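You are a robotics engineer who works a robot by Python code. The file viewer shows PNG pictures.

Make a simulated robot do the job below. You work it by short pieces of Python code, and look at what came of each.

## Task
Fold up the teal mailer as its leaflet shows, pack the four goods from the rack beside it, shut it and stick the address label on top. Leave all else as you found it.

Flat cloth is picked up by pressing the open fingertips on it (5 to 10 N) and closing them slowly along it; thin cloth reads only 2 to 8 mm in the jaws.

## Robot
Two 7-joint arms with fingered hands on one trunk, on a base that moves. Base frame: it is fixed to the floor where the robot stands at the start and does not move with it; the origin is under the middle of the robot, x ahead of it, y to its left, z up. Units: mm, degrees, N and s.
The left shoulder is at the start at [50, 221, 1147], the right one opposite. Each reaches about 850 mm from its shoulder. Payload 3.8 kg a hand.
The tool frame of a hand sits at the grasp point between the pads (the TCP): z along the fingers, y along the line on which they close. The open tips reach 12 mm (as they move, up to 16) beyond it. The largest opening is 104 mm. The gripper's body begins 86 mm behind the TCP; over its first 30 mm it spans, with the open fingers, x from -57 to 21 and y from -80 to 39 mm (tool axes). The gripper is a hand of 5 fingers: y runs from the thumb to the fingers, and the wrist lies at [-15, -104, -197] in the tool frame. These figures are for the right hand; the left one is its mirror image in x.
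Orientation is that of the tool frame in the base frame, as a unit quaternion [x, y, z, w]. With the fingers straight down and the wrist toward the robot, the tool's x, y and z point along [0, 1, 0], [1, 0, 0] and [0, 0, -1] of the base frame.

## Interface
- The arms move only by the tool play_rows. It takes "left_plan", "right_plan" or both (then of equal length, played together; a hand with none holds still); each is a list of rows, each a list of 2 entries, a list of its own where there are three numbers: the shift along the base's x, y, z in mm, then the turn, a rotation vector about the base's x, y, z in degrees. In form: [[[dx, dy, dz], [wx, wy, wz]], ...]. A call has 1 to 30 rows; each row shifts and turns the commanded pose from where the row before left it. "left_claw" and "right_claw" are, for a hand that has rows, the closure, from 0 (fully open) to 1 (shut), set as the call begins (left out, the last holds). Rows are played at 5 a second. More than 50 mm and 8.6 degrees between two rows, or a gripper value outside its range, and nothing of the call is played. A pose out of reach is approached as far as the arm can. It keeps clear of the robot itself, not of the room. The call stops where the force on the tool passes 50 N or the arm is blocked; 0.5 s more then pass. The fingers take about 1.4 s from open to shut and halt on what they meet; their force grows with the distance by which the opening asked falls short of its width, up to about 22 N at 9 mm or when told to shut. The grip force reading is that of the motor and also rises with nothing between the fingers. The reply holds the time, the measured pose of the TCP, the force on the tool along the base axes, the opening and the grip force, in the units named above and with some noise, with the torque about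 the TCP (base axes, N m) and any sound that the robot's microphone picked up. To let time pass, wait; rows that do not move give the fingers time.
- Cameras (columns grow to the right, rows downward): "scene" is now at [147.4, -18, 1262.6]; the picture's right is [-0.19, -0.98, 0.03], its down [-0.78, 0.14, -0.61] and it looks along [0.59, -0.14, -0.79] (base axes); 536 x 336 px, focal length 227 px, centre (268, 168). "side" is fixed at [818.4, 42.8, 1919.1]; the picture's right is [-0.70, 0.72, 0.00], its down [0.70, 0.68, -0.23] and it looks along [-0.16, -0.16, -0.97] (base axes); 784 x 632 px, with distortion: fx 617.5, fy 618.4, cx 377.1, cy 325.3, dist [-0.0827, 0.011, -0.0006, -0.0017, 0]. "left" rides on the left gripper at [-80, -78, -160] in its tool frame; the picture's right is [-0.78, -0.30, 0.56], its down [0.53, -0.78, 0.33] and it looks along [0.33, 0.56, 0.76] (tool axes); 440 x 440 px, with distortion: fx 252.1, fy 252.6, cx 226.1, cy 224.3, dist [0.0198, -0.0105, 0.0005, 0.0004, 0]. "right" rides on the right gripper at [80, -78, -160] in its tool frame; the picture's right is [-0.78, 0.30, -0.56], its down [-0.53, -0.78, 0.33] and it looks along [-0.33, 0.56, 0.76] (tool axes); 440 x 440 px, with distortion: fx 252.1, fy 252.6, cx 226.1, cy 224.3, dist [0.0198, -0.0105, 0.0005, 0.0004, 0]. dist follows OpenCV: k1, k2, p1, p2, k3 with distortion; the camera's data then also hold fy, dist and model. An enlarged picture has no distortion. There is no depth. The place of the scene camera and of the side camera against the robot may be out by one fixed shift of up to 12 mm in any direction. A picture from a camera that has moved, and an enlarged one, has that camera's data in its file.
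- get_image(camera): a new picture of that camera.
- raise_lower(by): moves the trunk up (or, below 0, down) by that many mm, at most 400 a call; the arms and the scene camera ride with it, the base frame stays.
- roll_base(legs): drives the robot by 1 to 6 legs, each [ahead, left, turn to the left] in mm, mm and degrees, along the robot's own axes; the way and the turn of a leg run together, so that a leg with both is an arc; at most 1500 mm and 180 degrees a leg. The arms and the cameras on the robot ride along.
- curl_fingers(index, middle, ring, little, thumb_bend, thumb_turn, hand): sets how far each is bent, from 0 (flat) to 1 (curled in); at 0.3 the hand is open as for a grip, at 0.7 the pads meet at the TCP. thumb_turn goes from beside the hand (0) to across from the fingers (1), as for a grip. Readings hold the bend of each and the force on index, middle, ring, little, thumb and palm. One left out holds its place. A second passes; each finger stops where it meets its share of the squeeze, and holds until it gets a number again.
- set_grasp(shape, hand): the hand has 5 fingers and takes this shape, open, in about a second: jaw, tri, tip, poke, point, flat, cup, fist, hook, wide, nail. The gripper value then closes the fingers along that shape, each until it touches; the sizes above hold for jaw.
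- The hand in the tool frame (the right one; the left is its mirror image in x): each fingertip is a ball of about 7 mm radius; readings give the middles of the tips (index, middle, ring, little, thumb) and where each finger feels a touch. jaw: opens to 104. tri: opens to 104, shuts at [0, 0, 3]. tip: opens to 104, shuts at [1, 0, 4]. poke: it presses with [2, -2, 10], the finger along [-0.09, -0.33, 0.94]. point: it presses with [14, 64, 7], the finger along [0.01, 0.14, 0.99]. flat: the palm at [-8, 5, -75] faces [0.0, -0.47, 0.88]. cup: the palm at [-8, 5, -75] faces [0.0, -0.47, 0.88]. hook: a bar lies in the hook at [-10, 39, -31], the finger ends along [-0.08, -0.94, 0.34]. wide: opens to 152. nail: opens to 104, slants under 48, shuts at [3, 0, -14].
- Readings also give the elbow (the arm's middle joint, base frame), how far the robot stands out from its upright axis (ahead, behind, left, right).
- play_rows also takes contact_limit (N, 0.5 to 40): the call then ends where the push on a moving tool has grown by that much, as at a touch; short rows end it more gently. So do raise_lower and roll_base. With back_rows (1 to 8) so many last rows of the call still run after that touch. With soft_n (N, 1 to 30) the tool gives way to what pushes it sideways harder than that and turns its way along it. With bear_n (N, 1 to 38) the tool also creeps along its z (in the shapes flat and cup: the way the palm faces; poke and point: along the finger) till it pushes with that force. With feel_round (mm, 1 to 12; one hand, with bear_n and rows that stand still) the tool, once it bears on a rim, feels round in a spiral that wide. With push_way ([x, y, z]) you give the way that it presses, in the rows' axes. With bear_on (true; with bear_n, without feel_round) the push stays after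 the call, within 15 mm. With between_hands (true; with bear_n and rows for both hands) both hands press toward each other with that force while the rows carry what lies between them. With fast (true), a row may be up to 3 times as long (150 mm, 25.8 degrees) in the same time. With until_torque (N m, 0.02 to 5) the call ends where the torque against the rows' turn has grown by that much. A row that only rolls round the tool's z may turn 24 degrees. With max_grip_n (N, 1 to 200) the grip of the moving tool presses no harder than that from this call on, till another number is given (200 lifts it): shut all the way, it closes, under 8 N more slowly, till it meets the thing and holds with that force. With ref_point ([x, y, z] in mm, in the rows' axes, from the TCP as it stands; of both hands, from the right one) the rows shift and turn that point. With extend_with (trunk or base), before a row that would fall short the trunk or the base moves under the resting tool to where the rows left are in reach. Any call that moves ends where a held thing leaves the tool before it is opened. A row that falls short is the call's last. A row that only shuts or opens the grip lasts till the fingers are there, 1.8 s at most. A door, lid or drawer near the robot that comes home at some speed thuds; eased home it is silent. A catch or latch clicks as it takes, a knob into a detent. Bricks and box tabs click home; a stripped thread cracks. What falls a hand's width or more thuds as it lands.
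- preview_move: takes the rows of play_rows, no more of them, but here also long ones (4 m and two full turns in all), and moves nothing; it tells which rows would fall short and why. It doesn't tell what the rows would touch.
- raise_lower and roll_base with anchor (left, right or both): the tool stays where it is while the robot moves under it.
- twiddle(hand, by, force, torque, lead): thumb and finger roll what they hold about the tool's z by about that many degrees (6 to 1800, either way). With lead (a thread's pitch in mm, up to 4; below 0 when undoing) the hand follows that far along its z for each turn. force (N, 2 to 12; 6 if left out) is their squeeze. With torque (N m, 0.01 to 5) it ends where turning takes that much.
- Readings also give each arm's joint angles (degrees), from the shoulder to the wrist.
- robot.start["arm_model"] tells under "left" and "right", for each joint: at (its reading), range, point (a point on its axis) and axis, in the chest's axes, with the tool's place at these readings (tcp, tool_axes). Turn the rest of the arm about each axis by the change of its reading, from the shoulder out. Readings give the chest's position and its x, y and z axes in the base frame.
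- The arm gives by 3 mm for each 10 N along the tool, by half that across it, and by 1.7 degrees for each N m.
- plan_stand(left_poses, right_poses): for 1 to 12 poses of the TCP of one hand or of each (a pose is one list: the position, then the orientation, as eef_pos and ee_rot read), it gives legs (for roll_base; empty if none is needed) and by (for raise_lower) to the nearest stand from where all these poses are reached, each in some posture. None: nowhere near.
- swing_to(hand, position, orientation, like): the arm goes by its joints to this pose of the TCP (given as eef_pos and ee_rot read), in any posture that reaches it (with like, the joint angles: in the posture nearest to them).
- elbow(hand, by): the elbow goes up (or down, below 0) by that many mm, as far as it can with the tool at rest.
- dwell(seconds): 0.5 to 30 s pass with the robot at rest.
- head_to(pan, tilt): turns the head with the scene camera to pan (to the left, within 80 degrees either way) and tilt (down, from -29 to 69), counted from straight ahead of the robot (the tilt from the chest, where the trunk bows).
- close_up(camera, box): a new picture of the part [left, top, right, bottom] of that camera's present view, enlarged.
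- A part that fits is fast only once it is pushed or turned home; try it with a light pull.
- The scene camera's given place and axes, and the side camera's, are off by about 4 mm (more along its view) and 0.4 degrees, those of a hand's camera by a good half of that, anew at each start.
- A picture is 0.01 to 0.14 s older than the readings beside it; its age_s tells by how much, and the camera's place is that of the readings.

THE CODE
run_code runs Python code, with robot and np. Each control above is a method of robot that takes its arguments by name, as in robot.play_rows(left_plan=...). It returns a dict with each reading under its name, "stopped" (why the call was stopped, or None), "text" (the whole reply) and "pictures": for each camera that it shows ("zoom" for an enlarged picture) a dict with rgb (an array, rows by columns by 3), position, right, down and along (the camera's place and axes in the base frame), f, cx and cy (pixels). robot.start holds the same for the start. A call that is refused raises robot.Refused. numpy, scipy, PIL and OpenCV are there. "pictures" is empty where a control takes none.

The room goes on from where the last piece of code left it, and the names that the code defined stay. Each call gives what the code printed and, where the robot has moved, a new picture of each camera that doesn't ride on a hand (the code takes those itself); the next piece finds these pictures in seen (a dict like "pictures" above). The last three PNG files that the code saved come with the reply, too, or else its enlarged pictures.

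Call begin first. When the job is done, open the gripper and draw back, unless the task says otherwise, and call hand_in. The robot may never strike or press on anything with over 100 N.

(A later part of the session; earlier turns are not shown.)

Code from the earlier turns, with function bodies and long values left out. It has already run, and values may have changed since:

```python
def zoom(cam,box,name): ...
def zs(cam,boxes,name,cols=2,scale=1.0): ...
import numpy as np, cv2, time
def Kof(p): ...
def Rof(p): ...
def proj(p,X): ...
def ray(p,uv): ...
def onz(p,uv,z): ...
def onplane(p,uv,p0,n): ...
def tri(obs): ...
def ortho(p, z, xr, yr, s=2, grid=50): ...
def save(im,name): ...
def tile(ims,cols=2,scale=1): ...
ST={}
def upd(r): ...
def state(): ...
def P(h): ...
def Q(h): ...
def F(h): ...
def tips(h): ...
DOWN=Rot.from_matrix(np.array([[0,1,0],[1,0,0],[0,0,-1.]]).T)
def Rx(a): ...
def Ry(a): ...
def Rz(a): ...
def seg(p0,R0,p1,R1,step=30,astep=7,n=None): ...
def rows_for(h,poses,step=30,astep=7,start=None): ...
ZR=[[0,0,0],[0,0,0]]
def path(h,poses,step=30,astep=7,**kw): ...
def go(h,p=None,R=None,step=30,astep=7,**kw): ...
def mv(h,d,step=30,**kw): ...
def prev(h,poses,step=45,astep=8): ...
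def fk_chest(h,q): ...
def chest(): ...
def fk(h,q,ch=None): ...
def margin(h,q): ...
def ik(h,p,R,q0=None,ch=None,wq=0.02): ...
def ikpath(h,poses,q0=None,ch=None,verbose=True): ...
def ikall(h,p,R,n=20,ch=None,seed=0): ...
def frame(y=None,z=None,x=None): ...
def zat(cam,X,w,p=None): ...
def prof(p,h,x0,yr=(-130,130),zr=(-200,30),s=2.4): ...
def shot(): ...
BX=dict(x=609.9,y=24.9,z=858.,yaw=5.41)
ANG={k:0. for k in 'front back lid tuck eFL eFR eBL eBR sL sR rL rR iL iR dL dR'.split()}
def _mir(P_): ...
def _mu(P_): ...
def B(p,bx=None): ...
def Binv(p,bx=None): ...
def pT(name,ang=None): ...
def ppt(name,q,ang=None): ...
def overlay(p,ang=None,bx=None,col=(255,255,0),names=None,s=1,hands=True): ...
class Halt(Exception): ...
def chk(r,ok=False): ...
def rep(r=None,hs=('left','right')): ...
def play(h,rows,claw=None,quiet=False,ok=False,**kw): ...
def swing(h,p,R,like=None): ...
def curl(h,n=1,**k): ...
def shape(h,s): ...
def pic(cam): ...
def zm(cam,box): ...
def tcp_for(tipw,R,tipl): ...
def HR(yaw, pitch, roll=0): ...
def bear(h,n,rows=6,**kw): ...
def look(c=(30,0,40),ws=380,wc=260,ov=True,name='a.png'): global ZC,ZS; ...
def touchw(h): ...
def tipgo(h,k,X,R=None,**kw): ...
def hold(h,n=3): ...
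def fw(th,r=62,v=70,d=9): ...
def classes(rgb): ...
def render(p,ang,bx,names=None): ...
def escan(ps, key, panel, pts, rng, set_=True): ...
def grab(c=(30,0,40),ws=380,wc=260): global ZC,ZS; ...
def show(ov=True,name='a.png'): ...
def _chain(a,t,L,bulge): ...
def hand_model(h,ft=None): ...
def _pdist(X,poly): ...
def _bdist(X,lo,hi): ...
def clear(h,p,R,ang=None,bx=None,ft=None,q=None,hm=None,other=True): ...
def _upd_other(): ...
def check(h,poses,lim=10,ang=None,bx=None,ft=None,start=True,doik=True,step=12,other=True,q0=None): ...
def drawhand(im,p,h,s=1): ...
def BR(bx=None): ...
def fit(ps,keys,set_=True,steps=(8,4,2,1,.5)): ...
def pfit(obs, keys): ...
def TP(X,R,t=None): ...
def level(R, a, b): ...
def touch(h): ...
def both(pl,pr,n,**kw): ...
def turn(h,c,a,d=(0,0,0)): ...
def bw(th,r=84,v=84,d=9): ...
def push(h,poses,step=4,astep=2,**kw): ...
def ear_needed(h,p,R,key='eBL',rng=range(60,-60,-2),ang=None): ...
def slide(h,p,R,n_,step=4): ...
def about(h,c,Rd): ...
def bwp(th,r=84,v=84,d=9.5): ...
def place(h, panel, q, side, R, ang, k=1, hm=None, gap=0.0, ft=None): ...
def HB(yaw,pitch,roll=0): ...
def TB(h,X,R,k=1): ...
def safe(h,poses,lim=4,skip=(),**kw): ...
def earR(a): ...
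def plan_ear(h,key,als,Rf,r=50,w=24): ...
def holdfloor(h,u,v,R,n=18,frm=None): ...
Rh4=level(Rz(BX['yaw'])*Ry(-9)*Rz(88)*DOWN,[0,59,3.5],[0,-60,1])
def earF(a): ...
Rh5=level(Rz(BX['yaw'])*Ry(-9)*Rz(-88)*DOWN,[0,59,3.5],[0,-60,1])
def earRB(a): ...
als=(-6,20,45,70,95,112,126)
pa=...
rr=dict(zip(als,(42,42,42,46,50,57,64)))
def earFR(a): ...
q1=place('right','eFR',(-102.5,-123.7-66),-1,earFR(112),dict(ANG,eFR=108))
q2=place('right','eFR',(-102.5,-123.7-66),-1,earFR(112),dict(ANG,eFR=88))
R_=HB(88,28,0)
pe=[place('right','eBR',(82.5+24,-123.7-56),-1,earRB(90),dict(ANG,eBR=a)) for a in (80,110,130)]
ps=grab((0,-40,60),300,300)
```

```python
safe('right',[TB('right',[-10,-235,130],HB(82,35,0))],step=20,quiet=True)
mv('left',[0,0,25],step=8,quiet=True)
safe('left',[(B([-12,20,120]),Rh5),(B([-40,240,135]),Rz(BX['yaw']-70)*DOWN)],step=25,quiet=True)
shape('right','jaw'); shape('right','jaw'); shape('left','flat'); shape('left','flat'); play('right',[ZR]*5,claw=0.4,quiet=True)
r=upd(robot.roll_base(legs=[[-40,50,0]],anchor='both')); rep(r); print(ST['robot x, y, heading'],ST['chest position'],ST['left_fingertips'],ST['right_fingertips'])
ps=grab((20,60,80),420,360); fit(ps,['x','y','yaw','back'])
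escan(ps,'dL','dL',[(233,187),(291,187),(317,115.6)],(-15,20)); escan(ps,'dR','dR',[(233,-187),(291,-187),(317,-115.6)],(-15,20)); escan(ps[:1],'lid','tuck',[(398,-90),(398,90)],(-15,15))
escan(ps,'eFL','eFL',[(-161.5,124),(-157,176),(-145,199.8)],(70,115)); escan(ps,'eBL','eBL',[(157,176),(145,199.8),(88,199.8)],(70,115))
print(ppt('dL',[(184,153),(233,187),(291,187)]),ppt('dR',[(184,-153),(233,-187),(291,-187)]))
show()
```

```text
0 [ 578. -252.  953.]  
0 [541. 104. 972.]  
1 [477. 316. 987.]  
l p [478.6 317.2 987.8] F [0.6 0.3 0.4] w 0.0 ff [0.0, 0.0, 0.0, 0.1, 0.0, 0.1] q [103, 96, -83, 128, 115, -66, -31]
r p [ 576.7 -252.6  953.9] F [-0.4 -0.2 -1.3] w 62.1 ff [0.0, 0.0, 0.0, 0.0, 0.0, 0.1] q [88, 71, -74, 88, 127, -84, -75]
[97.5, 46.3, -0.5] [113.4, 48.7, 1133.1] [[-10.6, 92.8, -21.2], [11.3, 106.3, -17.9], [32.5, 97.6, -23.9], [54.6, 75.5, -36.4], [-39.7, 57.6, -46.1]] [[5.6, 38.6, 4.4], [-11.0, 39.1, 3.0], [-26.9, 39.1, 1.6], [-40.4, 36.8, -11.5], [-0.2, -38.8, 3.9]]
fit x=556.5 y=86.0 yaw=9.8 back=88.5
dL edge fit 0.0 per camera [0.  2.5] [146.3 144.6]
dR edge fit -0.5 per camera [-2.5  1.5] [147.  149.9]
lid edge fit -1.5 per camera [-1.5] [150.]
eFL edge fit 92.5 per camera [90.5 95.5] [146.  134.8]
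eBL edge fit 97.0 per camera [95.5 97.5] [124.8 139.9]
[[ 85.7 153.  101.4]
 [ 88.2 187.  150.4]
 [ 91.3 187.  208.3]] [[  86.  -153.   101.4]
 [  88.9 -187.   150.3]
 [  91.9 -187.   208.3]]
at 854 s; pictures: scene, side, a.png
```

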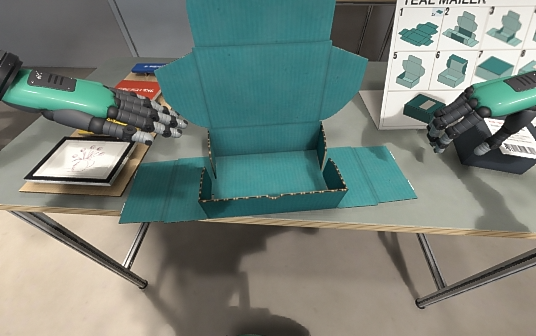

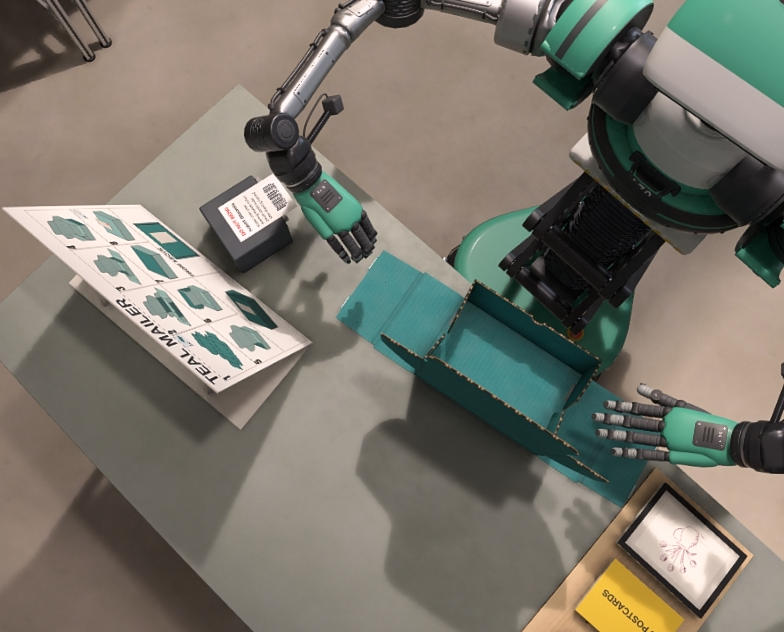

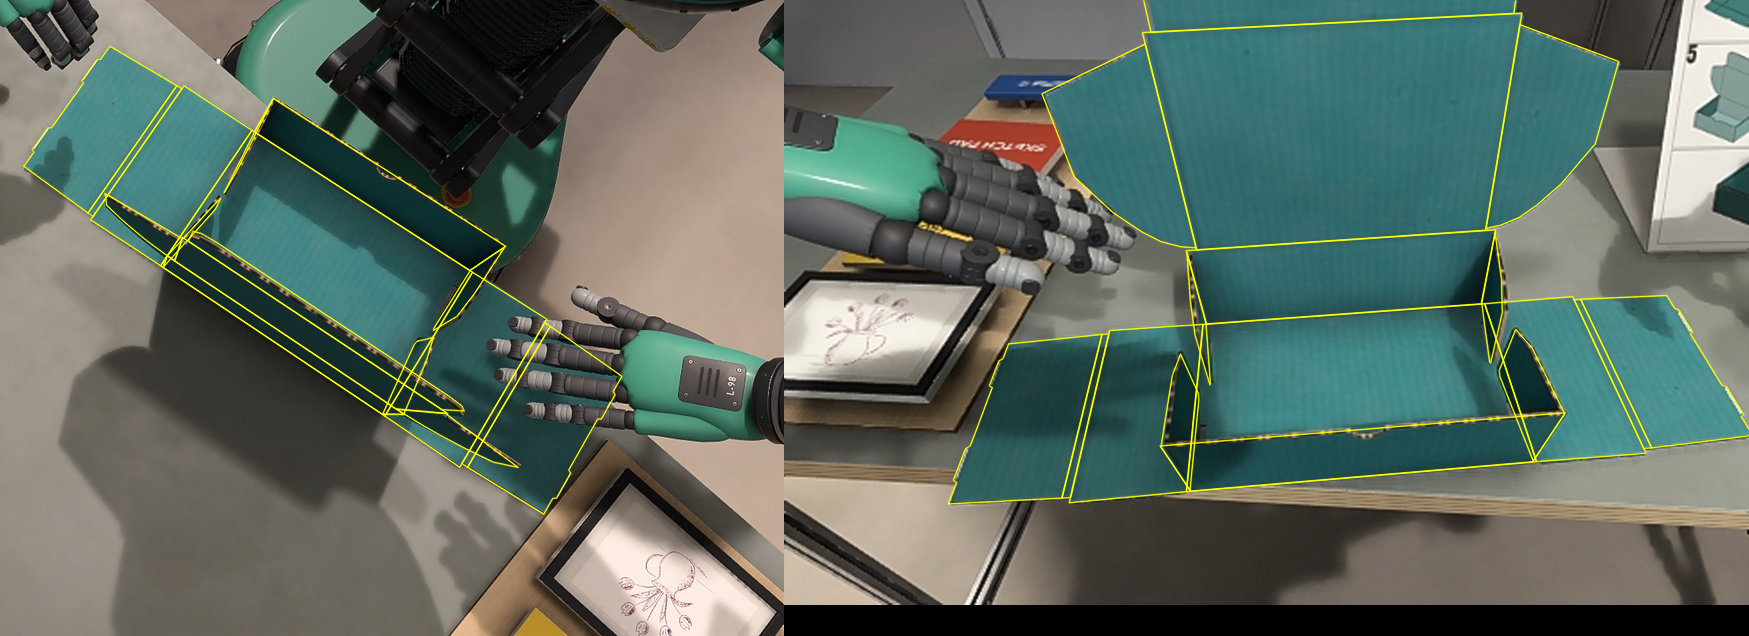

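```python
import os,inspect
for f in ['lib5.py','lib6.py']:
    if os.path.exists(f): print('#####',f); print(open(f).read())
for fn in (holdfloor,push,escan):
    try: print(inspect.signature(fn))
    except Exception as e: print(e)
ps=grab([0,0,40],420,330); show(True)
save(pic('side')['rgb'],'b.png')
```

```text
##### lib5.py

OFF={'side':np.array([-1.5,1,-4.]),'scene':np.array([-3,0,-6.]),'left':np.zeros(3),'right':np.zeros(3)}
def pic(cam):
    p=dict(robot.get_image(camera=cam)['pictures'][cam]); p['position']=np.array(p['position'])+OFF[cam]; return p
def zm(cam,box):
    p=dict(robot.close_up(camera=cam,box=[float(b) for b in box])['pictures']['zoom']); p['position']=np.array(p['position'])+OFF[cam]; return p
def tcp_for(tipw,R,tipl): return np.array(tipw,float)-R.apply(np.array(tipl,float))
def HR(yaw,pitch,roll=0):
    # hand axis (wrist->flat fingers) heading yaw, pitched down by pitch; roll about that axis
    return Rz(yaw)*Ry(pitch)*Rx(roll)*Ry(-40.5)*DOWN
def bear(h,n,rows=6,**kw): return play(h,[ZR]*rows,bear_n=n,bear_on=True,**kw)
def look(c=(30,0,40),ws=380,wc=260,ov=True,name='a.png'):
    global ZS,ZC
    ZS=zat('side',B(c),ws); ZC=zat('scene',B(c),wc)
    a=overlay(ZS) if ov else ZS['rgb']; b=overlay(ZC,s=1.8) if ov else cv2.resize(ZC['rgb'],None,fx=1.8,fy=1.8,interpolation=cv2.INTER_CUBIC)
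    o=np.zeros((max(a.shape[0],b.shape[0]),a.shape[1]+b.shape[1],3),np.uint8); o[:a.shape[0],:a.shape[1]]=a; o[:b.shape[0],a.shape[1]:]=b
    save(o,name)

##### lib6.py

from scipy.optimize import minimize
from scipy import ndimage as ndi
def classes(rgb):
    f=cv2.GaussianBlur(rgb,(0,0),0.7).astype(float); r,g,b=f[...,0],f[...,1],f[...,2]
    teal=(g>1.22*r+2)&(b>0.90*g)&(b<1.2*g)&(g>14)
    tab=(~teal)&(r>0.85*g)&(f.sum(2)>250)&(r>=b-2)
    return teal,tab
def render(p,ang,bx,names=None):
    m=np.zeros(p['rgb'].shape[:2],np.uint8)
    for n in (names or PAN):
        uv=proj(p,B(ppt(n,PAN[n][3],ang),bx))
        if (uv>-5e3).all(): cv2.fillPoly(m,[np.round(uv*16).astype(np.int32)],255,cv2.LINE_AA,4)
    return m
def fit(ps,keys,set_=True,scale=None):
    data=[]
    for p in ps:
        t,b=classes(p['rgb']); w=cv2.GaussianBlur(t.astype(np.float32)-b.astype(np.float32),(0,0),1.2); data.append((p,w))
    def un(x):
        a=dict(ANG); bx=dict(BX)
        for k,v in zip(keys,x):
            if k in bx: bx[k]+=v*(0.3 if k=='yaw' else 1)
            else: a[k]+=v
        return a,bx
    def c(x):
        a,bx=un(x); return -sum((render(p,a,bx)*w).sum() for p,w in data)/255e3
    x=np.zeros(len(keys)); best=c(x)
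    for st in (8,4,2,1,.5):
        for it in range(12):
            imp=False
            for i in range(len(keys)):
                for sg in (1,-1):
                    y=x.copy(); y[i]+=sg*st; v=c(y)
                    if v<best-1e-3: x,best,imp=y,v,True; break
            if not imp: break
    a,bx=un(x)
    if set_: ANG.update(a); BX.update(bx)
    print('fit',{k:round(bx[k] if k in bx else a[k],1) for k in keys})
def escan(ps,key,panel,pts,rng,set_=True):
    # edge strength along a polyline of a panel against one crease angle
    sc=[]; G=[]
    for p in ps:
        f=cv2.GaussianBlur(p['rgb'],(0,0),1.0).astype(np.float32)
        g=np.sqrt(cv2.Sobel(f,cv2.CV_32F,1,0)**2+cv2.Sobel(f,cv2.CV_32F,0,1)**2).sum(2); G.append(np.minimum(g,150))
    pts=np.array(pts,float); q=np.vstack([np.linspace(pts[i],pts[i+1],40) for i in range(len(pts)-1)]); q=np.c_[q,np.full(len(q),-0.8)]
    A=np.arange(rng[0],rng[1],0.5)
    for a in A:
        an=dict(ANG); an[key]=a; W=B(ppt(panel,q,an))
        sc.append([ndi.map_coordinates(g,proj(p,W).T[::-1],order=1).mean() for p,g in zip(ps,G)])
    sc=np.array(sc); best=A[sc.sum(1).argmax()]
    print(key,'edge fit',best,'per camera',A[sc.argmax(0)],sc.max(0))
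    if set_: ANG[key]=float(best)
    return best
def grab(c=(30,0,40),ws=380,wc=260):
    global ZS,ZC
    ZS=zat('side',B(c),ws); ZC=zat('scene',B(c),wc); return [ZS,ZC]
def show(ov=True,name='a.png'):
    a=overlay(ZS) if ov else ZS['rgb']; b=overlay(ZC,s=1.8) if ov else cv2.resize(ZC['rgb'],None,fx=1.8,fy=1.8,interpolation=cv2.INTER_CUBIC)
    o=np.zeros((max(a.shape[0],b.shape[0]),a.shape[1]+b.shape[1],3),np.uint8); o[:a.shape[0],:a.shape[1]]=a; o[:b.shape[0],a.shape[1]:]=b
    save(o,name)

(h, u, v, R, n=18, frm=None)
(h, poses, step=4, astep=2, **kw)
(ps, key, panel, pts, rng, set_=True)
at 854 s; pictures: a.png, b.png
```

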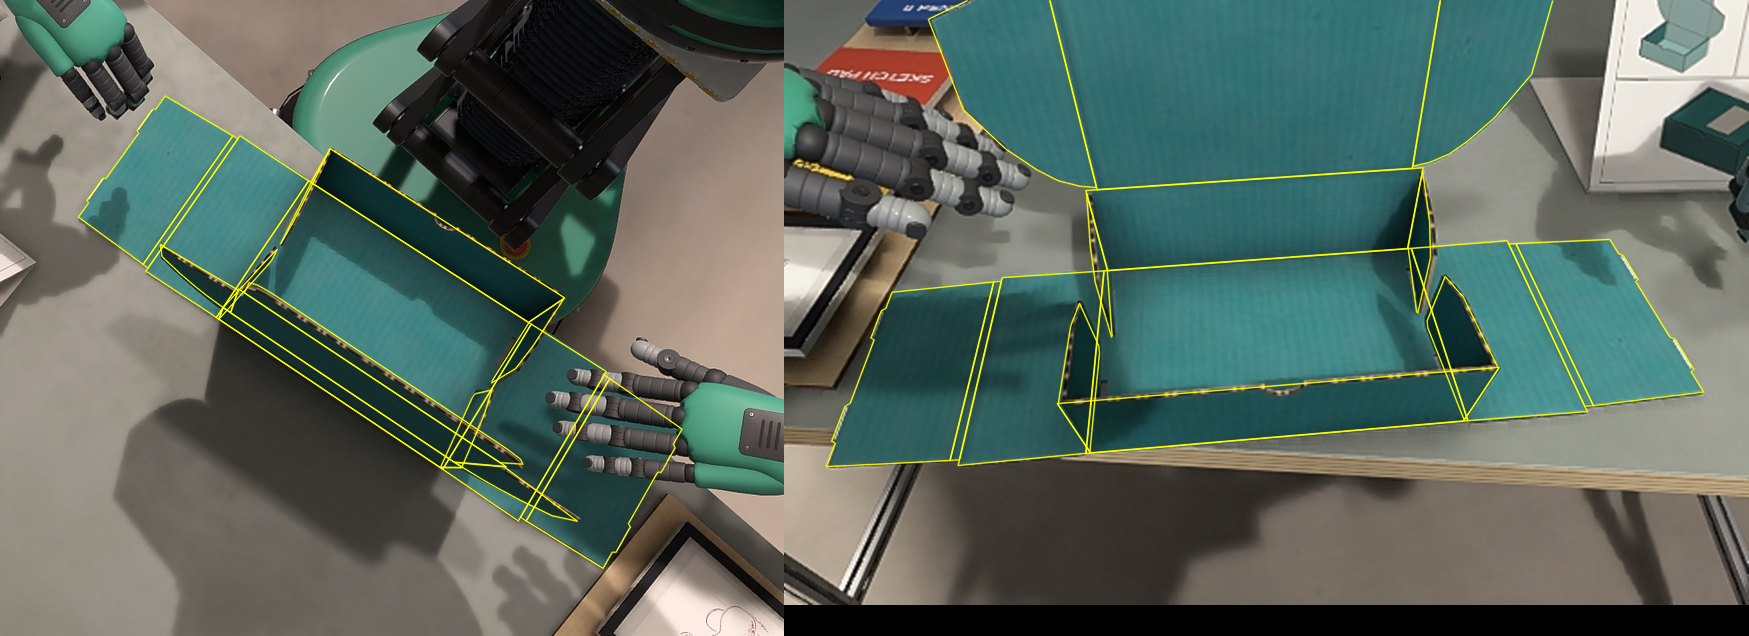

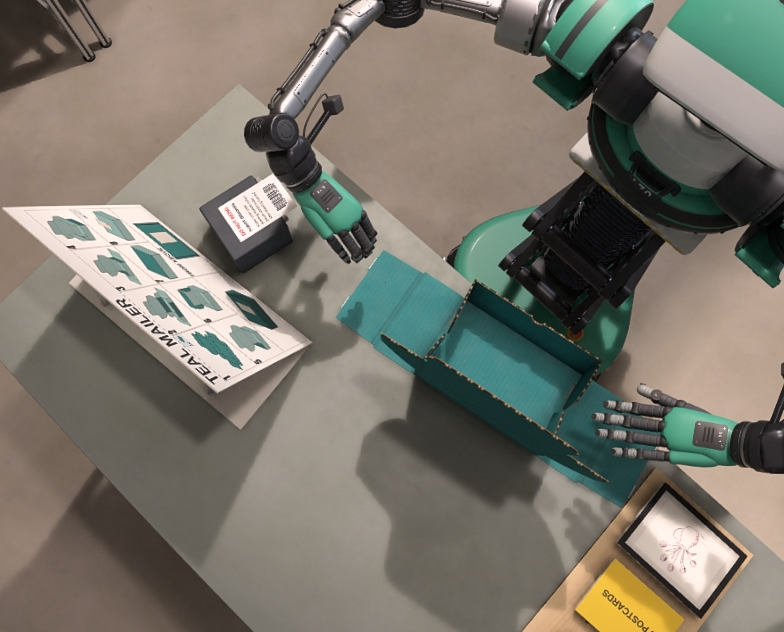

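```python
state(); rep()
print(Rh4.as_matrix()); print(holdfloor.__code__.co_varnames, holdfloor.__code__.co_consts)
print(np.array(ST['right_fingertips'])); print(np.array(ST['left_fingertips']))
ft=np.array(ST['right_fingertips'])
pf=tcp_for(B([2,-20,8]),Rh4,ft[1]); 
print(Binv(pf+Rh4.apply(ft)))
check('right',[(P('right')+[0,0,60],None),(pf+BR().apply([0,-60,125]),Rh4),(pf+[0,0,110],Rh4),(pf+[0,0,15],Rh4)],lim=15)
for yaw,pitch in ((-60,18),(-45,15),(-30,10)):
    R=HB(yaw,pitch); p,_=TB('left',[-76,190,-14],R,k=2)
    print(yaw,pitch,Binv(p+R.apply(np.array(ST['left_fingertips']))).round().tolist())
    check('left',[(p,R)],start=False,lim=15)
```

```text
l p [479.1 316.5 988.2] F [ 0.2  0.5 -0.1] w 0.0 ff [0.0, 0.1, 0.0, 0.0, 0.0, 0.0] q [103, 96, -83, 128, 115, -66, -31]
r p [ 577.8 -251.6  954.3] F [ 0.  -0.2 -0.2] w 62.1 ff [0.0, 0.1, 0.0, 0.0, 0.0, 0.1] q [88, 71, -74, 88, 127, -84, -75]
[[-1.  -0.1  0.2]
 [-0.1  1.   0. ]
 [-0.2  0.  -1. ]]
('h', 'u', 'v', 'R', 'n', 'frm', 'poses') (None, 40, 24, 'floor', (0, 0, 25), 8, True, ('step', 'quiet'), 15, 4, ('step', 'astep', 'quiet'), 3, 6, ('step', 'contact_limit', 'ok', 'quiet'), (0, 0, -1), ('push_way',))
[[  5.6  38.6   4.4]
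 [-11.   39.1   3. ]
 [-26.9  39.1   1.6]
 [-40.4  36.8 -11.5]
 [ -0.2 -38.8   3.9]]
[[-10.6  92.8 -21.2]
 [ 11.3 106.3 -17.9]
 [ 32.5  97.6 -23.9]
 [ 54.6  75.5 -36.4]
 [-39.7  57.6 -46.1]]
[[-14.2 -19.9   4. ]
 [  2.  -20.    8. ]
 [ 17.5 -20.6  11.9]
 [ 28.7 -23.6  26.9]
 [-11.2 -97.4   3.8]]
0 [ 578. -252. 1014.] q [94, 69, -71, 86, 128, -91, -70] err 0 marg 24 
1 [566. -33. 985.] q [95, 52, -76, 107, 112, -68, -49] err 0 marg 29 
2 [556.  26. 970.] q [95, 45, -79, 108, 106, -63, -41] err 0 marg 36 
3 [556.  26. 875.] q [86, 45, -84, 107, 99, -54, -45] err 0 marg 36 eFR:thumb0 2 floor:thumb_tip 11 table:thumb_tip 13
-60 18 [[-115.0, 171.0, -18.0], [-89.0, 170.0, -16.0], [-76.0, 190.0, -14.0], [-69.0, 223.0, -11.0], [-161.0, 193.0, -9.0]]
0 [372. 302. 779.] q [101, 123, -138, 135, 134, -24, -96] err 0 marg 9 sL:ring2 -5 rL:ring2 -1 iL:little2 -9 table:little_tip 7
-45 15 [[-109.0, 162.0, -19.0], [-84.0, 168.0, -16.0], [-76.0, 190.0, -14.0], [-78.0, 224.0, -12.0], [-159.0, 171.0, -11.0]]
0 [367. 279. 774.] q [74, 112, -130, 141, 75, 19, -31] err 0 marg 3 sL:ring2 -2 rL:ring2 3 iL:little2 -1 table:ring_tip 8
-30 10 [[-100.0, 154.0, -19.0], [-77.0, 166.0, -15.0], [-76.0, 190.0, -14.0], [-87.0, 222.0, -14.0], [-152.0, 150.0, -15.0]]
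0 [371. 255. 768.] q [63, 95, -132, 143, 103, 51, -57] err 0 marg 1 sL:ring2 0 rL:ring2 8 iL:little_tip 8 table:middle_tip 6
at 855 s; pictures: scene, side
```

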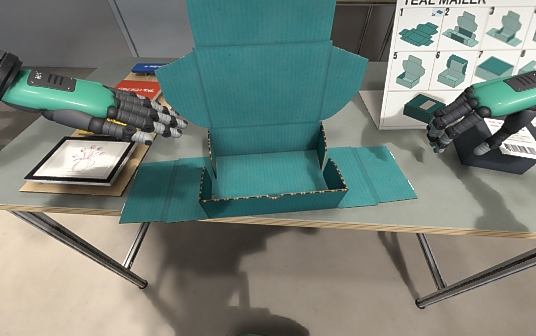

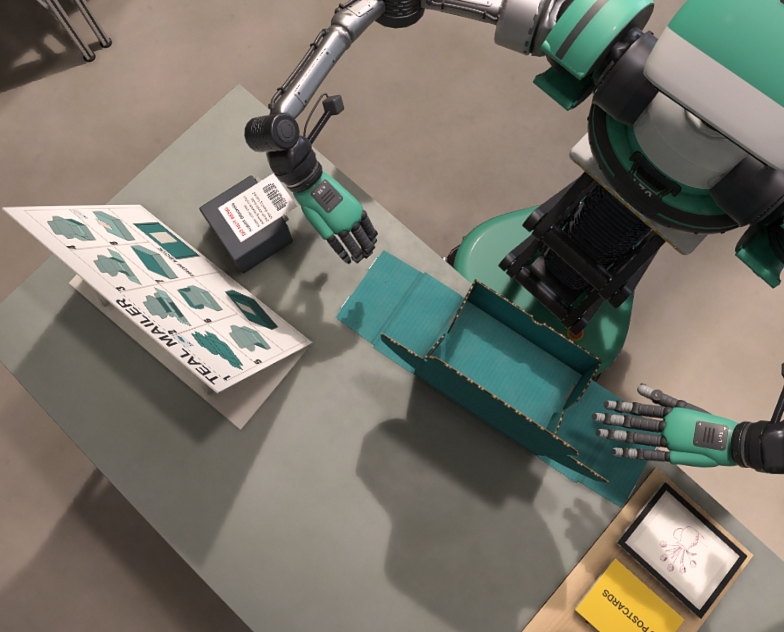

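```python
src='''
import contextlib
@contextlib.contextmanager
def shifted(d,turn=0):
    c0,a0=ST['chest position'],ST['chest axes']
    ST['chest position']=(np.array(c0,float)+d).tolist(); ST['chest axes']=Rz(turn).apply(np.array(a0,float)).tolist()
    try: yield
    finally: ST['chest position'],ST['chest axes']=c0,a0
def lift_poses(h,side,angs,Rs,us,r=62,k=2,ft=None):
    sg=1 if side=='L' else -1; out=[]; A=[]
    for a,R,u in zip(angs,Rs,us):
        an=dict(ANG); an['s'+side]=a
        out.append(place(h,'s'+side,(u,sg*(126.7+r)),-1,R,an,k=k,ft=ft)); A.append(an)
    return out,A
'''
open('lib10.py','w').write(src); exec(src)
angs=[0,15,30,45,60,75,90]
Rs=[HB(-50,14),HB(-50,14),HB(-50,14),HB(-55,14),HB(-62,14),HB(-70,16),HB(-75,18)]
us=[-76,-76,-70,-50,-30,-10,0]
poses,A=lift_poses('left','L',angs,Rs,us)
for d in ([-45,0,0],[-45,-40,0],[-70,-40,0],[-45,-40,40]):
    print(d)
    with shifted(d):
        check('left',poses,start=False,lim=12,ang=A,other=False)
        check('right',[(B([2,-20,8]),Rh4)],start=False,lim=12,other=False)
```

```text
[-45, 0, 0]
0 [370. 284. 770.] q [67, 103, -115, 134, 67, 17, -15] err 0 marg 10 sL:ring2 0 rL:ring2 5 iL:little2 -1 table:ring_tip 8
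1 [370. 285. 790.] q [65, 107, -110, 137, 63, 15, -10] err 0 marg 7 sL:ring2 -0 rL:ring2 4 iL:little2 5 table:ring_tip 9
2 [376. 286. 802.] q [64, 108, -107, 138, 61, 14, -6] err 0 marg 6 sL:middle_tip 0 rL:ring2 9 iL:ring1 11 table:ring_tip 11
3 [398. 293. 815.] q [48, 106, -85, 134, 41, 16, 20] err 0 marg 10 sL:middle_tip 0
4 [424. 298. 828.] q [32, 104, -64, 128, 18, 21, 45] err 0 marg 16 sL:middle_tip 0
5 [451. 301. 843.] q [20, 101, -44, 120, -6, 28, 71] err 0 marg 24 sL:middle_tip 0
6 [467. 295. 855.] q [18, 95, -34, 117, -25, 35, 89] err 0 marg 27 eFL:middle_tip 6 sL:middle_tip -0
0 [562.  67. 860.] q [86, 33, -84, 91, 100, -55, -50] err 0 marg 53 floor:thumb_tip -4 table:thumb_tip -3
[-45, -40, 0]
0 [370. 284. 770.] q [113, 125, -147, 129, 138, -19, -97] err 0 marg 0 sL:ring2 0 rL:ring2 5 iL:little2 -1 table:ring_tip 8
1 [370. 285. 790.] q [104, 122, -138, 132, 149, -18, -103] err 0 marg 9 sL:ring2 -0 rL:ring2 4 iL:little2 5 table:ring_tip 9
2 [376. 286. 802.] q [101, 121, -134, 133, 150, -17, -101] err 0 marg 11 sL:middle_tip 0 rL:ring2 9 iL:ring1 11 table:ring_tip 11
3 [398. 293. 815.] q [102, 116, -129, 129, 149, -23, -96] err 0 marg 15 sL:middle_tip 0
4 [424. 298. 828.] q [105, 110, -126, 122, 149, -31, -94] err 0 marg 15 sL:middle_tip 0
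5 [451. 301. 843.] q [107, 101, -123, 115, 149, -40, -90] err 0 marg 15 sL:middle_tip 0
6 [467. 295. 855.] q [109, 96, -121, 111, 147, -44, -87] err 0 marg 17 eFL:middle_tip 6 sL:middle_tip -0
0 [562.  67. 860.] q [86, 26, -85, 87, 98, -54, -47] err 0 marg 49 floor:thumb_tip -4 table:thumb_tip -3
[-70, -40, 0]
0 [370. 284. 770.] q [56, 103, -100, 127, 51, 20, 6] err 0 marg 17 sL:ring2 0 rL:ring2 5 iL:little2 -1 table:ring_tip 8
1 [370. 285. 790.] q [54, 106, -96, 130, 47, 19, 12] err 0 marg 14 sL:ring2 -0 rL:ring2 4 iL:little2 5 table:ring_tip 9
2 [376. 286. 802.] q [53, 107, -93, 131, 45, 18, 15] err 0 marg 13 sL:middle_tip 0 rL:ring2 9 iL:ring1 11 table:ring_tip 11
3 [398. 293. 815.] q [42, 106, -77, 126, 28, 21, 36] err 0 marg 18 sL:middle_tip 0
4 [424. 298. 828.] q [33, 103, -63, 119, 9, 28, 56] err 0 marg 25 sL:middle_tip 0
5 [451. 301. 843.] q [32, 96, -52, 111, -14, 37, 78] err 0 marg 33 sL:middle_tip 0
6 [467. 295. 855.] q [35, 90, -48, 107, -29, 43, 91] err 0 marg 37 eFL:middle_tip 6 sL:middle_tip -0
0 [562.  67. 860.] q [87, 23, -85, 80, 102, -55, -52] err 0 marg 46 floor:thumb_tip -4 table:thumb_tip -3
[-45, -40, 40]
0 [370. 284. 770.] q [62, 99, -114, 123, 55, 25, -3] err 0 marg 21 sL:ring2 0 rL:ring2 5 iL:little2 -1 table:ring_tip 8
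1 [370. 285. 790.] q [61, 103, -111, 126, 51, 23, 1] err 0 marg 18 sL:ring2 -0 rL:ring2 4 iL:little2 5 table:ring_tip 9
2 [376. 286. 802.] q [61, 104, -108, 127, 49, 22, 5] err 0 marg 17 sL:middle_tip 0 rL:ring2 9 iL:ring1 11 table:ring_tip 11
3 [398. 293. 815.] q [53, 103, -95, 123, 31, 23, 26] err 0 marg 21 sL:middle_tip 0
4 [424. 298. 828.] q [48, 100, -84, 118, 10, 28, 48] err 0 marg 26 sL:middle_tip 0
5 [451. 301. 843.] q [49, 95, -75, 111, -11, 35, 69] err 0 marg 33 sL:middle_tip 0
6 [467. 295. 855.] q [51, 91, -72, 108, -23, 40, 81] err 0 marg 36 eFL:middle_tip 6 sL:middle_tip -0
0 [562.  67. 860.] q [83, 25, -86, 85, 96, -51, -49] err 0 marg 48 floor:thumb_tip -4 table:thumb_tip -3
at 855 s; pictures: none, as the robot has not moved
```

```python
src='''
def lift_poses(h,side,angs,Rs,us,r=135,k=2,ft=None,gap=0):
    sg=1 if side=='L' else -1; out=[]; A=[]
    for i,(a,R,u) in enumerate(zip(angs,Rs,us)):
        an=dict(ANG); an['s'+side]=a; rr=r[i] if np.ndim(r) else r
        out.append(place(h,('i' if rr>88 else 's')+side,(u,sg*(126.7+rr)),-1,R,an,k=k,ft=ft,gap=gap)); A.append(an)
    return out,A
def jaw_ft(h,w):
    t=np.clip(w/104.,0,1); a=np.array([[6,7,4],[-11,7,4],[-27,8,0],[-42,10,-12],[0,-8,3.]]); b=np.array([[6,59,3],[-11,59,4],[-28,60,0],[-43,57,-19],[0,-60,2.]])
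    f=a+(b-a)*t
    if h=='left': f[:,0]*=-1
    return f
def JR(side,tilt,yaw=0):
    # jaw across the side wall, fingers inside, thumb outside; tilt>0 lifts the fingers
    return HB((-90 if side=='L' else 90)+yaw,40.5-tilt)
'''
open('lib10.py','a').write(src); exec(src)
angs=[0,10,20,30,45,60,75,90]
Rs=[HB(-45,28),HB(-45,28),HB(-45,28),HB(-48,26),HB(-55,24),HB(-65,20),HB(-72,18),HB(-78,16)]
us=[-68,-68,-66,-55,-35,-10,5,10]
poses,A=lift_poses('left','L',angs,Rs,us)
roll=[]
for tilt,w,th in ((70,85,(150,60)),(55,80,(142,50)),(37,66,(136,42)),(10,43,(136,42)),(0,10,(136,40))):
    R=JR('L',tilt); roll.append((tcp_for(B([-10,*th]),R,jaw_ft('left',w)[4]),R))
for d in ([0,0,0],[-45,0,0],[-45,-40,0],[-45,40,0],[0,60,0]):
    print(d)
    with shifted(d):
        check('left',poses,start=False,lim=10,ang=A,other=False)
        ikpath('left',roll)
        check('right',[(B([2,-20,8]),Rh4)],start=False,lim=-5,other=False)
```

```text
[0, 0, 0]
0 [353. 358. 780.] q [94, 133, -129, 140, 108, -20, -64] err 0 marg 4 iL:little2 0
1 [352. 359. 812.] q [85, 135, -119, 144, 116, -20, -66] err 0 marg 0 iL:ring1 -0
2 [355. 356. 837.] q [83, 135, -113, 144, 124, -24, -68] err 7 marg 0 iL:ring1 -0
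3 [370. 355. 856.] q [83, 134, -107, 144, 128, -26, -69] err 4 marg 0 iL:middle2 -0
4 [397. 353. 881.] q [86, 129, -101, 141, 131, -33, -68] err 0 marg 3 iL:index_tip 0
5 [436. 346. 900.] q [93, 119, -101, 132, 138, -41, -74] err 0 marg 12 iL:middle_tip 0
6 [463. 326. 917.] q [95, 110, -99, 127, 141, -45, -75] err 0 marg 17 iL:middle_tip 0
7 [481. 297. 925.] q [97, 102, -99, 124, 144, -46, -77] err 0 marg 20 iL:middle_tip 0
[524. 217. 960.] q [ 144  112 -147  126  164  -48  -96] err 57.2 18.3 marg 0 elbow [ 102.  547. 1043.] wrist [ 415.  450. 1016.]
[527. 199. 943.] q [ 141   98 -147  125  164  -41  -96] err 41.5 13.4 marg 0 elbow [ 151.  562. 1092.] wrist [ 442.  420. 1030.]
[529. 187. 921.] q [ 86  79 -94 113 163 -43 -95] err 0.0 0.0 marg 1 elbow [ 237.  551. 1105.] wrist [ 509.  389. 1015.]
[528. 190. 902.] q [ 102   72 -101  117  122  -46  -51] err 0.0 0.0 marg 27 elbow [ 272.  539. 1127.] wrist [ 520.  328. 1078.]
[526. 206. 895.] q [ 106   69 -103  117  113  -52  -42] err 0.0 0.0 marg 27 elbow [ 283.  533. 1135.] wrist [ 523.  311. 1092.]
0 [562.  67. 860.] q [84, 37, -83, 103, 94, -54, -42] err 0 marg 41 
[-45, 0, 0]
0 [353. 358. 780.] q [93, 121, -125, 136, 102, -15, -49] err 0 marg 8 iL:little2 0
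1 [352. 359. 812.] q [92, 126, -119, 140, 103, -21, -47] err 0 marg 4 iL:ring1 -0
2 [355. 356. 837.] q [91, 128, -113, 142, 102, -24, -43] err 0 marg 2 iL:ring1 -0
3 [370. 355. 856.] q [96, 127, -112, 141, 109, -29, -47] err 0 marg 3 iL:middle2 -0
4 [397. 353. 881.] q [102, 121, -110, 135, 117, -37, -53] err 0 marg 9 iL:index_tip 0
5 [436. 346. 900.] q [110, 111, -113, 125, 130, -43, -65] err 0 marg 19 iL:middle_tip 0
6 [463. 326. 917.] q [112, 101, -113, 119, 137, -46, -70] err 0 marg 25 iL:middle_tip 0
7 [481. 297. 925.] q [113, 93, -114, 115, 144, -47, -75] err 0 marg 20 iL:middle_tip 0
[524. 217. 960.] q [ 19  44  -9  93 151 -71 -90] err 0.0 0.0 marg 13 elbow [173. 468. 920.] wrist [501. 437. 929.]
[527. 199. 943.] q [ 24  50 -15  98 141 -64 -83] err 0.0 0.0 marg 23 elbow [183. 489. 946.] wrist [504. 420. 970.]
[529. 187. 921.] q [ 33  55 -24 103 125 -60 -69] err 0.0 0.0 marg 39 elbow [203. 503. 976.] wrist [ 509.  389. 1015.]
[528. 190. 902.] q [ 50  54 -37 107  99 -71 -45] err 0.0 0.0 marg 37 elbow [ 247.  495. 1000.] wrist [ 520.  328. 1078.]
[526. 206. 895.] q [ 55  53 -41 107  92 -78 -40] err 0.0 0.0 marg 37 elbow [ 260.  492. 1009.] wrist [ 523.  311. 1092.]
0 [562.  67. 860.] q [86, 33, -84, 91, 100, -55, -50] err 0 marg 53 
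[-45, -40, 0]
0 [353. 358. 780.] q [103, 128, -128, 130, 111, -27, -61] err 0 marg 14 iL:little2 0
1 [352. 359. 812.] q [101, 130, -121, 134, 110, -31, -57] err 0 marg 10 iL:ring1 -0
2 [355. 356. 837.] q [100, 132, -116, 136, 110, -33, -53] err 0 marg 8 iL:ring1 -0
3 [370. 355. 856.] q [103, 130, -114, 135, 115, -37, -56] err 0 marg 9 iL:middle2 -0
4 [397. 353. 881.] q [108, 123, -112, 129, 121, -44, -60] err 0 marg 15 iL:index_tip 0
5 [436. 346. 900.] q [115, 113, -115, 119, 132, -51, -70] err 0 marg 25 iL:middle_tip 0
6 [463. 326. 917.] q [118, 104, -117, 113, 139, -53, -74] err 0 marg 25 iL:middle_tip 0
7 [481. 297. 925.] q [118, 96, -118, 110, 146, -54, -79] err 0 marg 18 iL:middle_tip 0
[524. 217. 960.] q [ 19  44  -5  88 151 -77 -89] err 0.0 0.0 marg 13 elbow [172. 432. 923.] wrist [501. 437. 929.]
[527. 199. 943.] q [ 22  50 -10  94 141 -70 -83] err 0.0 0.0 marg 23 elbow [177. 452. 947.] wrist [504. 420. 970.]
[529. 187. 921.] q [ 29  56 -18 100 127 -66 -72] err 0.0 0.0 marg 37 elbow [192. 468. 976.] wrist [ 509.  389. 1015.]
[528. 190. 902.] q [ 45  56 -30 105 101 -74 -50] err 0.0 0.0 marg 39 elbow [ 231.  465. 1001.] wrist [ 520.  328. 1078.]
[526. 206. 895.] q [ 50  56 -35 105  94 -80 -45] err 0.0 0.0 marg 35 elbow [ 243.  463. 1009.] wrist [ 523.  311. 1092.]
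0 [562.  67. 860.] q [86, 26, -85, 87, 98, -54, -47] err 0 marg 49 
[-45, 40, 0]
0 [353. 358. 780.] q [99, 120, -133, 141, 71, -16, -20] err 0 marg 3 iL:little2 0
1 [352. 359. 812.] q [99, 125, -127, 144, 81, -22, -27] err 3 marg 0 iL:ring1 -0
2 [355. 356. 837.] q [106, 128, -126, 144, 89, -30, -32] err 10 marg 0 iL:ring1 -0
3 [370. 355. 856.] q [112, 128, -125, 144, 92, -35, -34] err 6 marg 0 iL:middle2 -0
4 [397. 353. 881.] q [117, 122, -123, 141, 100, -39, -38] err 0 marg 3 iL:index_tip 0
5 [436. 346. 900.] q [127, 112, -128, 131, 117, -43, -52] err 0 marg 13 iL:middle_tip 0
6 [463. 326. 917.] q [131, 101, -131, 124, 129, -43, -61] err 0 marg 16 iL:middle_tip 0
7 [481. 297. 925.] q [130, 90, -132, 120, 141, -40, -70] err 0 marg 15 iL:middle_tip 0
[524. 217. 960.] q [ 21  43 -15  96 151 -64 -92] err 0.0 0.0 marg 13 elbow [179. 504. 918.] wrist [501. 437. 929.]
[527. 199. 943.] q [ 27  49 -22 101 140 -57 -82] err 0.0 0.0 marg 24 elbow [193. 525. 946.] wrist [504. 420. 970.]
[529. 187. 921.] q [ 38  54 -32 105 123 -55 -66] err 0.0 0.0 marg 39 elbow [218. 537. 976.] wrist [ 509.  389. 1015.]
[528. 190. 902.] q [ 55  51 -44 107  96 -68 -40] err 0.0 0.0 marg 37 elbow [ 266.  524. 1003.] wrist [ 520.  328. 1078.]
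[526. 206. 895.] q [ 60  50 -48 107  90 -75 -35] err 0.0 0.0 marg 37 elbow [ 280.  519. 1013.] wrist [ 523.  311. 1092.]
0 [562.  67. 860.] q [85, 39, -83, 94, 102, -56, -54] err 0 marg 50 
[0, 60, 0]
0 [353. 358. 780.] q [68, 116, -116, 144, 106, 4, -55] err 9 marg 0 iL:little2 0
1 [352. 359. 812.] q [89, 127, -126, 144, 110, -16, -60] err 20 marg 0 iL:ring1 -0
2 [355. 356. 837.] q [100, 133, -127, 144, 107, -29, -55] err 28 marg 0 iL:ring1 -0
3 [370. 355. 856.] q [107, 134, -126, 144, 107, -36, -52] err 25 marg 0 iL:middle2 -0
4 [397. 353. 881.] q [118, 131, -125, 144, 104, -44, -46] err 14 marg 0 iL:index_tip 0
5 [436. 346. 900.] q [124, 122, -126, 140, 110, -45, -49] err 0 marg 4 iL:middle_tip 0
6 [463. 326. 917.] q [130, 111, -130, 134, 119, -45, -54] err 0 marg 10 iL:middle_tip 0
7 [481. 297. 925.] q [131, 99, -132, 130, 130, -40, -61] err 0 marg 14 iL:middle_tip 0
[524. 217. 960.] q [ 10  44 -11 108 150 -60 -93] err 0.0 0.0 marg 14 elbow [185. 531. 915.] wrist [501. 437. 929.]
[527. 199. 943.] q [ 17  52 -18 112 139 -52 -82] err 0.0 0.0 marg 25 elbow [205. 556. 947.] wrist [504. 420. 970.]
[529. 187. 921.] q [ 30  58 -29 116 120 -49 -62] err 0.0 0.0 marg 28 elbow [236. 569. 978.] wrist [ 509.  389. 1015.]
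[528. 190. 902.] q [ 49  53 -41 118  91 -66 -32] err 0.0 0.0 marg 26 elbow [293. 552. 995.] wrist [ 520.  328. 1078.]
[526. 206. 895.] q [ 55  51 -45 118  86 -75 -27] err 0.0 0.0 marg 26 elbow [ 309.  545. 1003.] wrist [ 523.  311. 1092.]
0 [562.  67. 860.] q [83, 47, -82, 106, 99, -55, -50] err 0 marg 38
at 855 s; pictures: none, as the robot has not moved
```

```python
r=upd(robot.roll_base(legs=[[-55,-15,0]],anchor='both')); rep(r)
print(ST['left_elbow'],ST['chest position'],{k:v for k,v in ST.items() if 'robot x' in k})
R=HB(-70,18); p,_=TB('left',[-10,150,150],R)
safe('left',[(p,R)])
print(ST['left_elbow'])
```

```text
l p [477.5 317.8 986.9] F [-0.6 -0.8  0. ] w 0.0 ff [0.0, 0.0, 0.1, 0.1, 0.0, 0.0] q [101, 87, -82, 115, 114, -67, -35]
r p [ 574.1 -251.6  954.2] F [1.4 0.2 0.6] w 62.1 ff [0.0, 0.1, 0.0, 0.1, 0.0, 0.0] q [90, 59, -73, 74, 124, -87, -77]
[139.3, 545.3, 1131.3] [56.0, 34.0, 1133.9] {'robot x, y, heading': [34.9, 35.4, -0.0]}
0 [466. 306. 945.]  
l p [465.5 304.9 946.8] F [-0.6  0.3 -0.8] w 0.0 ff [0.1, 0.0, 0.0, 0.0, 0.0, 0.0] q [94, 99, -92, 120, 140, -44, -66]
[77.4, 548.8, 1128.5]
at 858 s; pictures: scene, side
```

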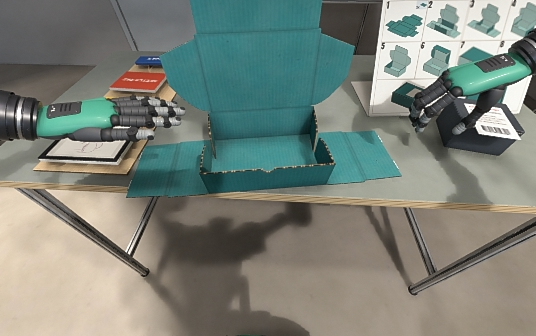

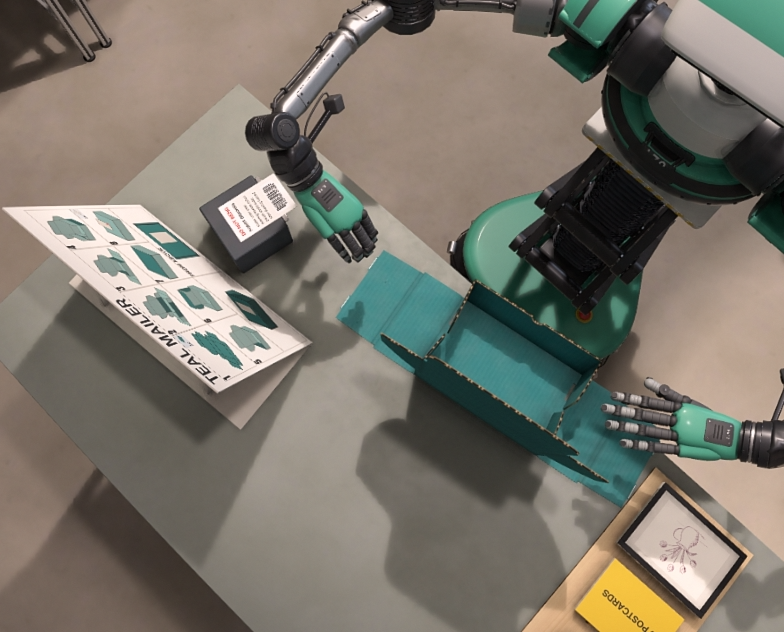

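```python
R=HR(-25,25)
check('left',[(np.array([500,360,1010]),HR(-45,22)),(np.array([600,400,1010]),R)],lim=30)
safe('left',[(np.array([500,360,1010]),HR(-45,22)),(np.array([600,400,1010]),R)],lim=20)
print(ST['left_elbow'])
if ST['left_joint angles'][1]<72:
    r=upd(robot.elbow(hand='left',by=-150)); rep(r,('left',)); print(ST['left_elbow'])
```

```text
0 [ 500.  360. 1010.] q [97, 100, -81, 116, 125, -48, -40] err 0 marg 25 
1 [ 600.  400. 1010.] q [97, 86, -80, 102, 100, -45, -11] err 0 marg 33 dL:middle_tip 24
0 [ 500.  360. 1010.]  
1 [ 600.  400. 1010.]  
l p [ 601.8  398.8 1007.8] F [1.  0.  0.1] w 0.0 ff [0.1, 0.1, 0.0, 0.1, 0.0, 0.1] q [93, 86, -76, 102, 100, -46, -12]
[147.0, 546.5, 1130.7]
at 860 s; pictures: scene, side
```

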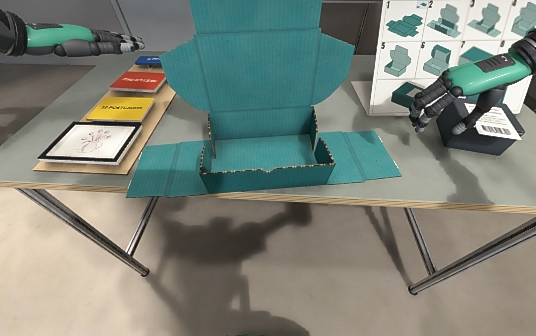

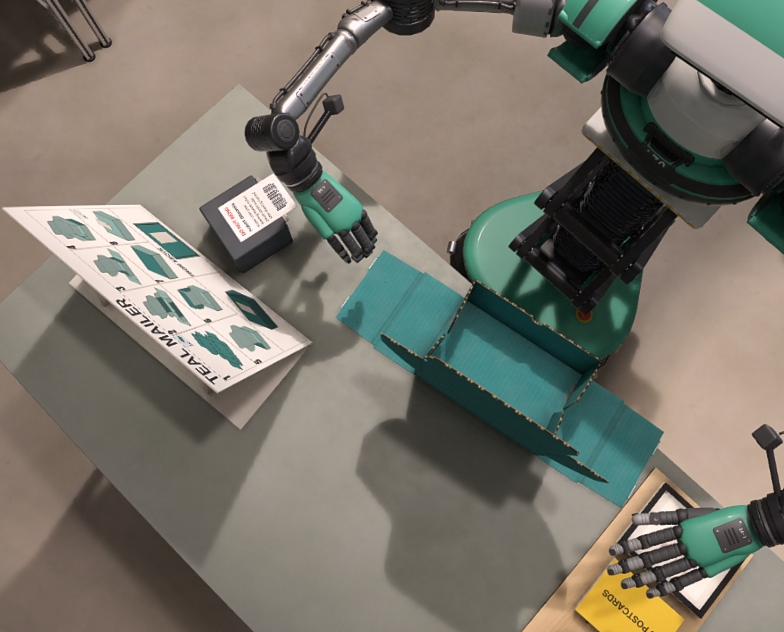

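```python
R=HR(-20,25)
check('left',[(np.array([690,420,1020]),R)],lim=30)
safe('left',[(np.array([690,420,1020]),R)],lim=20)
print(ST['left_elbow'])
if ST['left_joint angles'][1]<75:
    r=upd(robot.elbow(hand='left',by=-150)); rep(r,('left',)); print(ST['left_elbow'])
```

```text
0 [ 690.  420. 1020.] q [96, 69, -76, 80, 97, -48, -12] err 0 marg 51 
0 [ 690.  420. 1020.]  
l p [ 687.5  422.6 1021.1] F [ 0.6  0.7 -0.5] w 0.0 ff [0.1, 0.0, 0.0, 0.0, 0.0, 0.0] q [95, 70, -76, 80, 97, -48, -13]
[222.9, 519.4, 1128.2]
l p [ 687.4  423.3 1020.8] F [ 0.2 -0.1 -0.4] w 0.0 ff [0.0, 0.1, 0.1, 0.0, 0.0, 0.0] q [57, 32, 7, 81, 48, -86, -25]
[298.2, 414.7, 982.1]
at 864 s; pictures: scene, side
```

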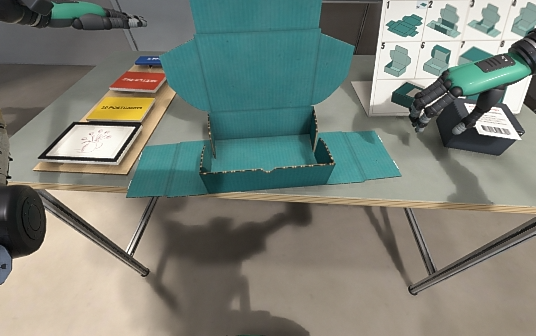

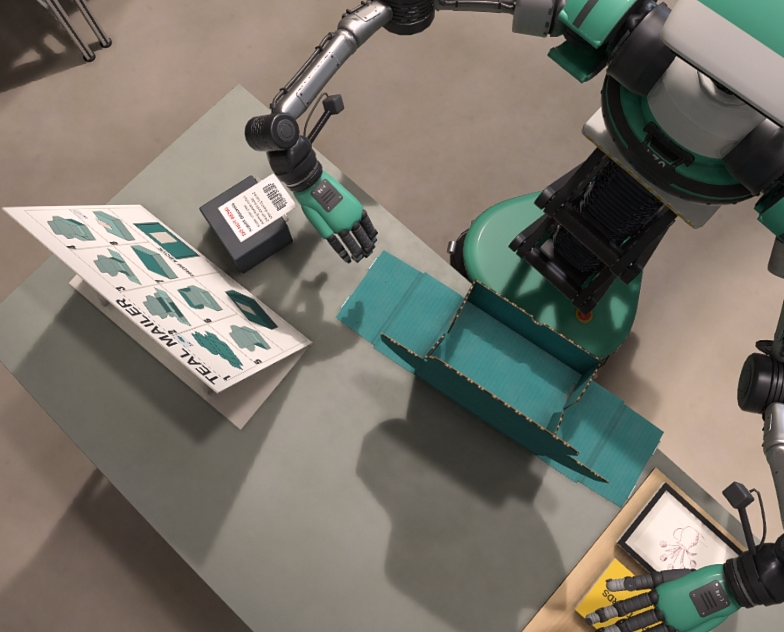

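```python
R0=Rs[0]; p0=poses[0][0]
U=BR().apply([1,0,0]); V=BR().apply([0,1,0])
pre=p0-U*40+[0,0,-4]
ps_=[(np.array([520,380,960]),HR(-30,26)),(pre+[0,0,120],R0),(pre,R0)]
check('left',ps_,lim=20)
safe('left',ps_,lim=12)
print(ST['left_elbow'])
ps_=[(P('right')+[0,0,50],None),(B([2,-70,140]),Rh4),(B([2,-20,120]),Rh4),(B([2,-20,40]),Rh4)]
check('right',ps_,lim=20)
safe('right',ps_,lim=8)
holdfloor('right',2,-20,Rh4)
ps=grab([0,60,40],420,330); show(True)
```

```text
0 [520. 380. 960.] q [22, 28, 28, 118, 60, -97, -26] err 0 marg 18 
1 [313. 351. 896.] q [-16, 10, 57, 144, 82, -101, -42] err 10 marg 0 
2 [313. 351. 776.] q [-24, -6, 47, 137, 67, -88, -65] err 5 marg 0 
0 [520. 380. 960.]  
1 [313. 351. 896.]  
2 [313. 351. 776.]  
  > left hand out of reach, approached as far as the arm can: row 14 (row 14: joint 4 at its end (1 is at the shoulder); short by 20.0 mm and 0.0 degrees)
l p [358.7 356.4 907.4] F [-0.1 -0.9 -0.5] w 0.0 ff [0.0, 0.0, 0.1, 0.0, 0.0, 0.0] q [-12, 15, 50, 144, 75, -97, -35]
r p [ 574.5 -251.7  954.5] F [ 0.5 -1.  -0.4] w 62.1 ff [0.0, 0.0, 0.0, 0.0, 0.1, 0.1] q [90, 59, -73, 74, 124, -87, -77]
Traceback (most recent call last):
  File "code100", line 6, in <module>
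    safe('left',ps_,lim=12)
    ~~~~^^^^^^^^^^^^^^^^^^^
Halt: None
at 867 s; pictures: scene, side
```

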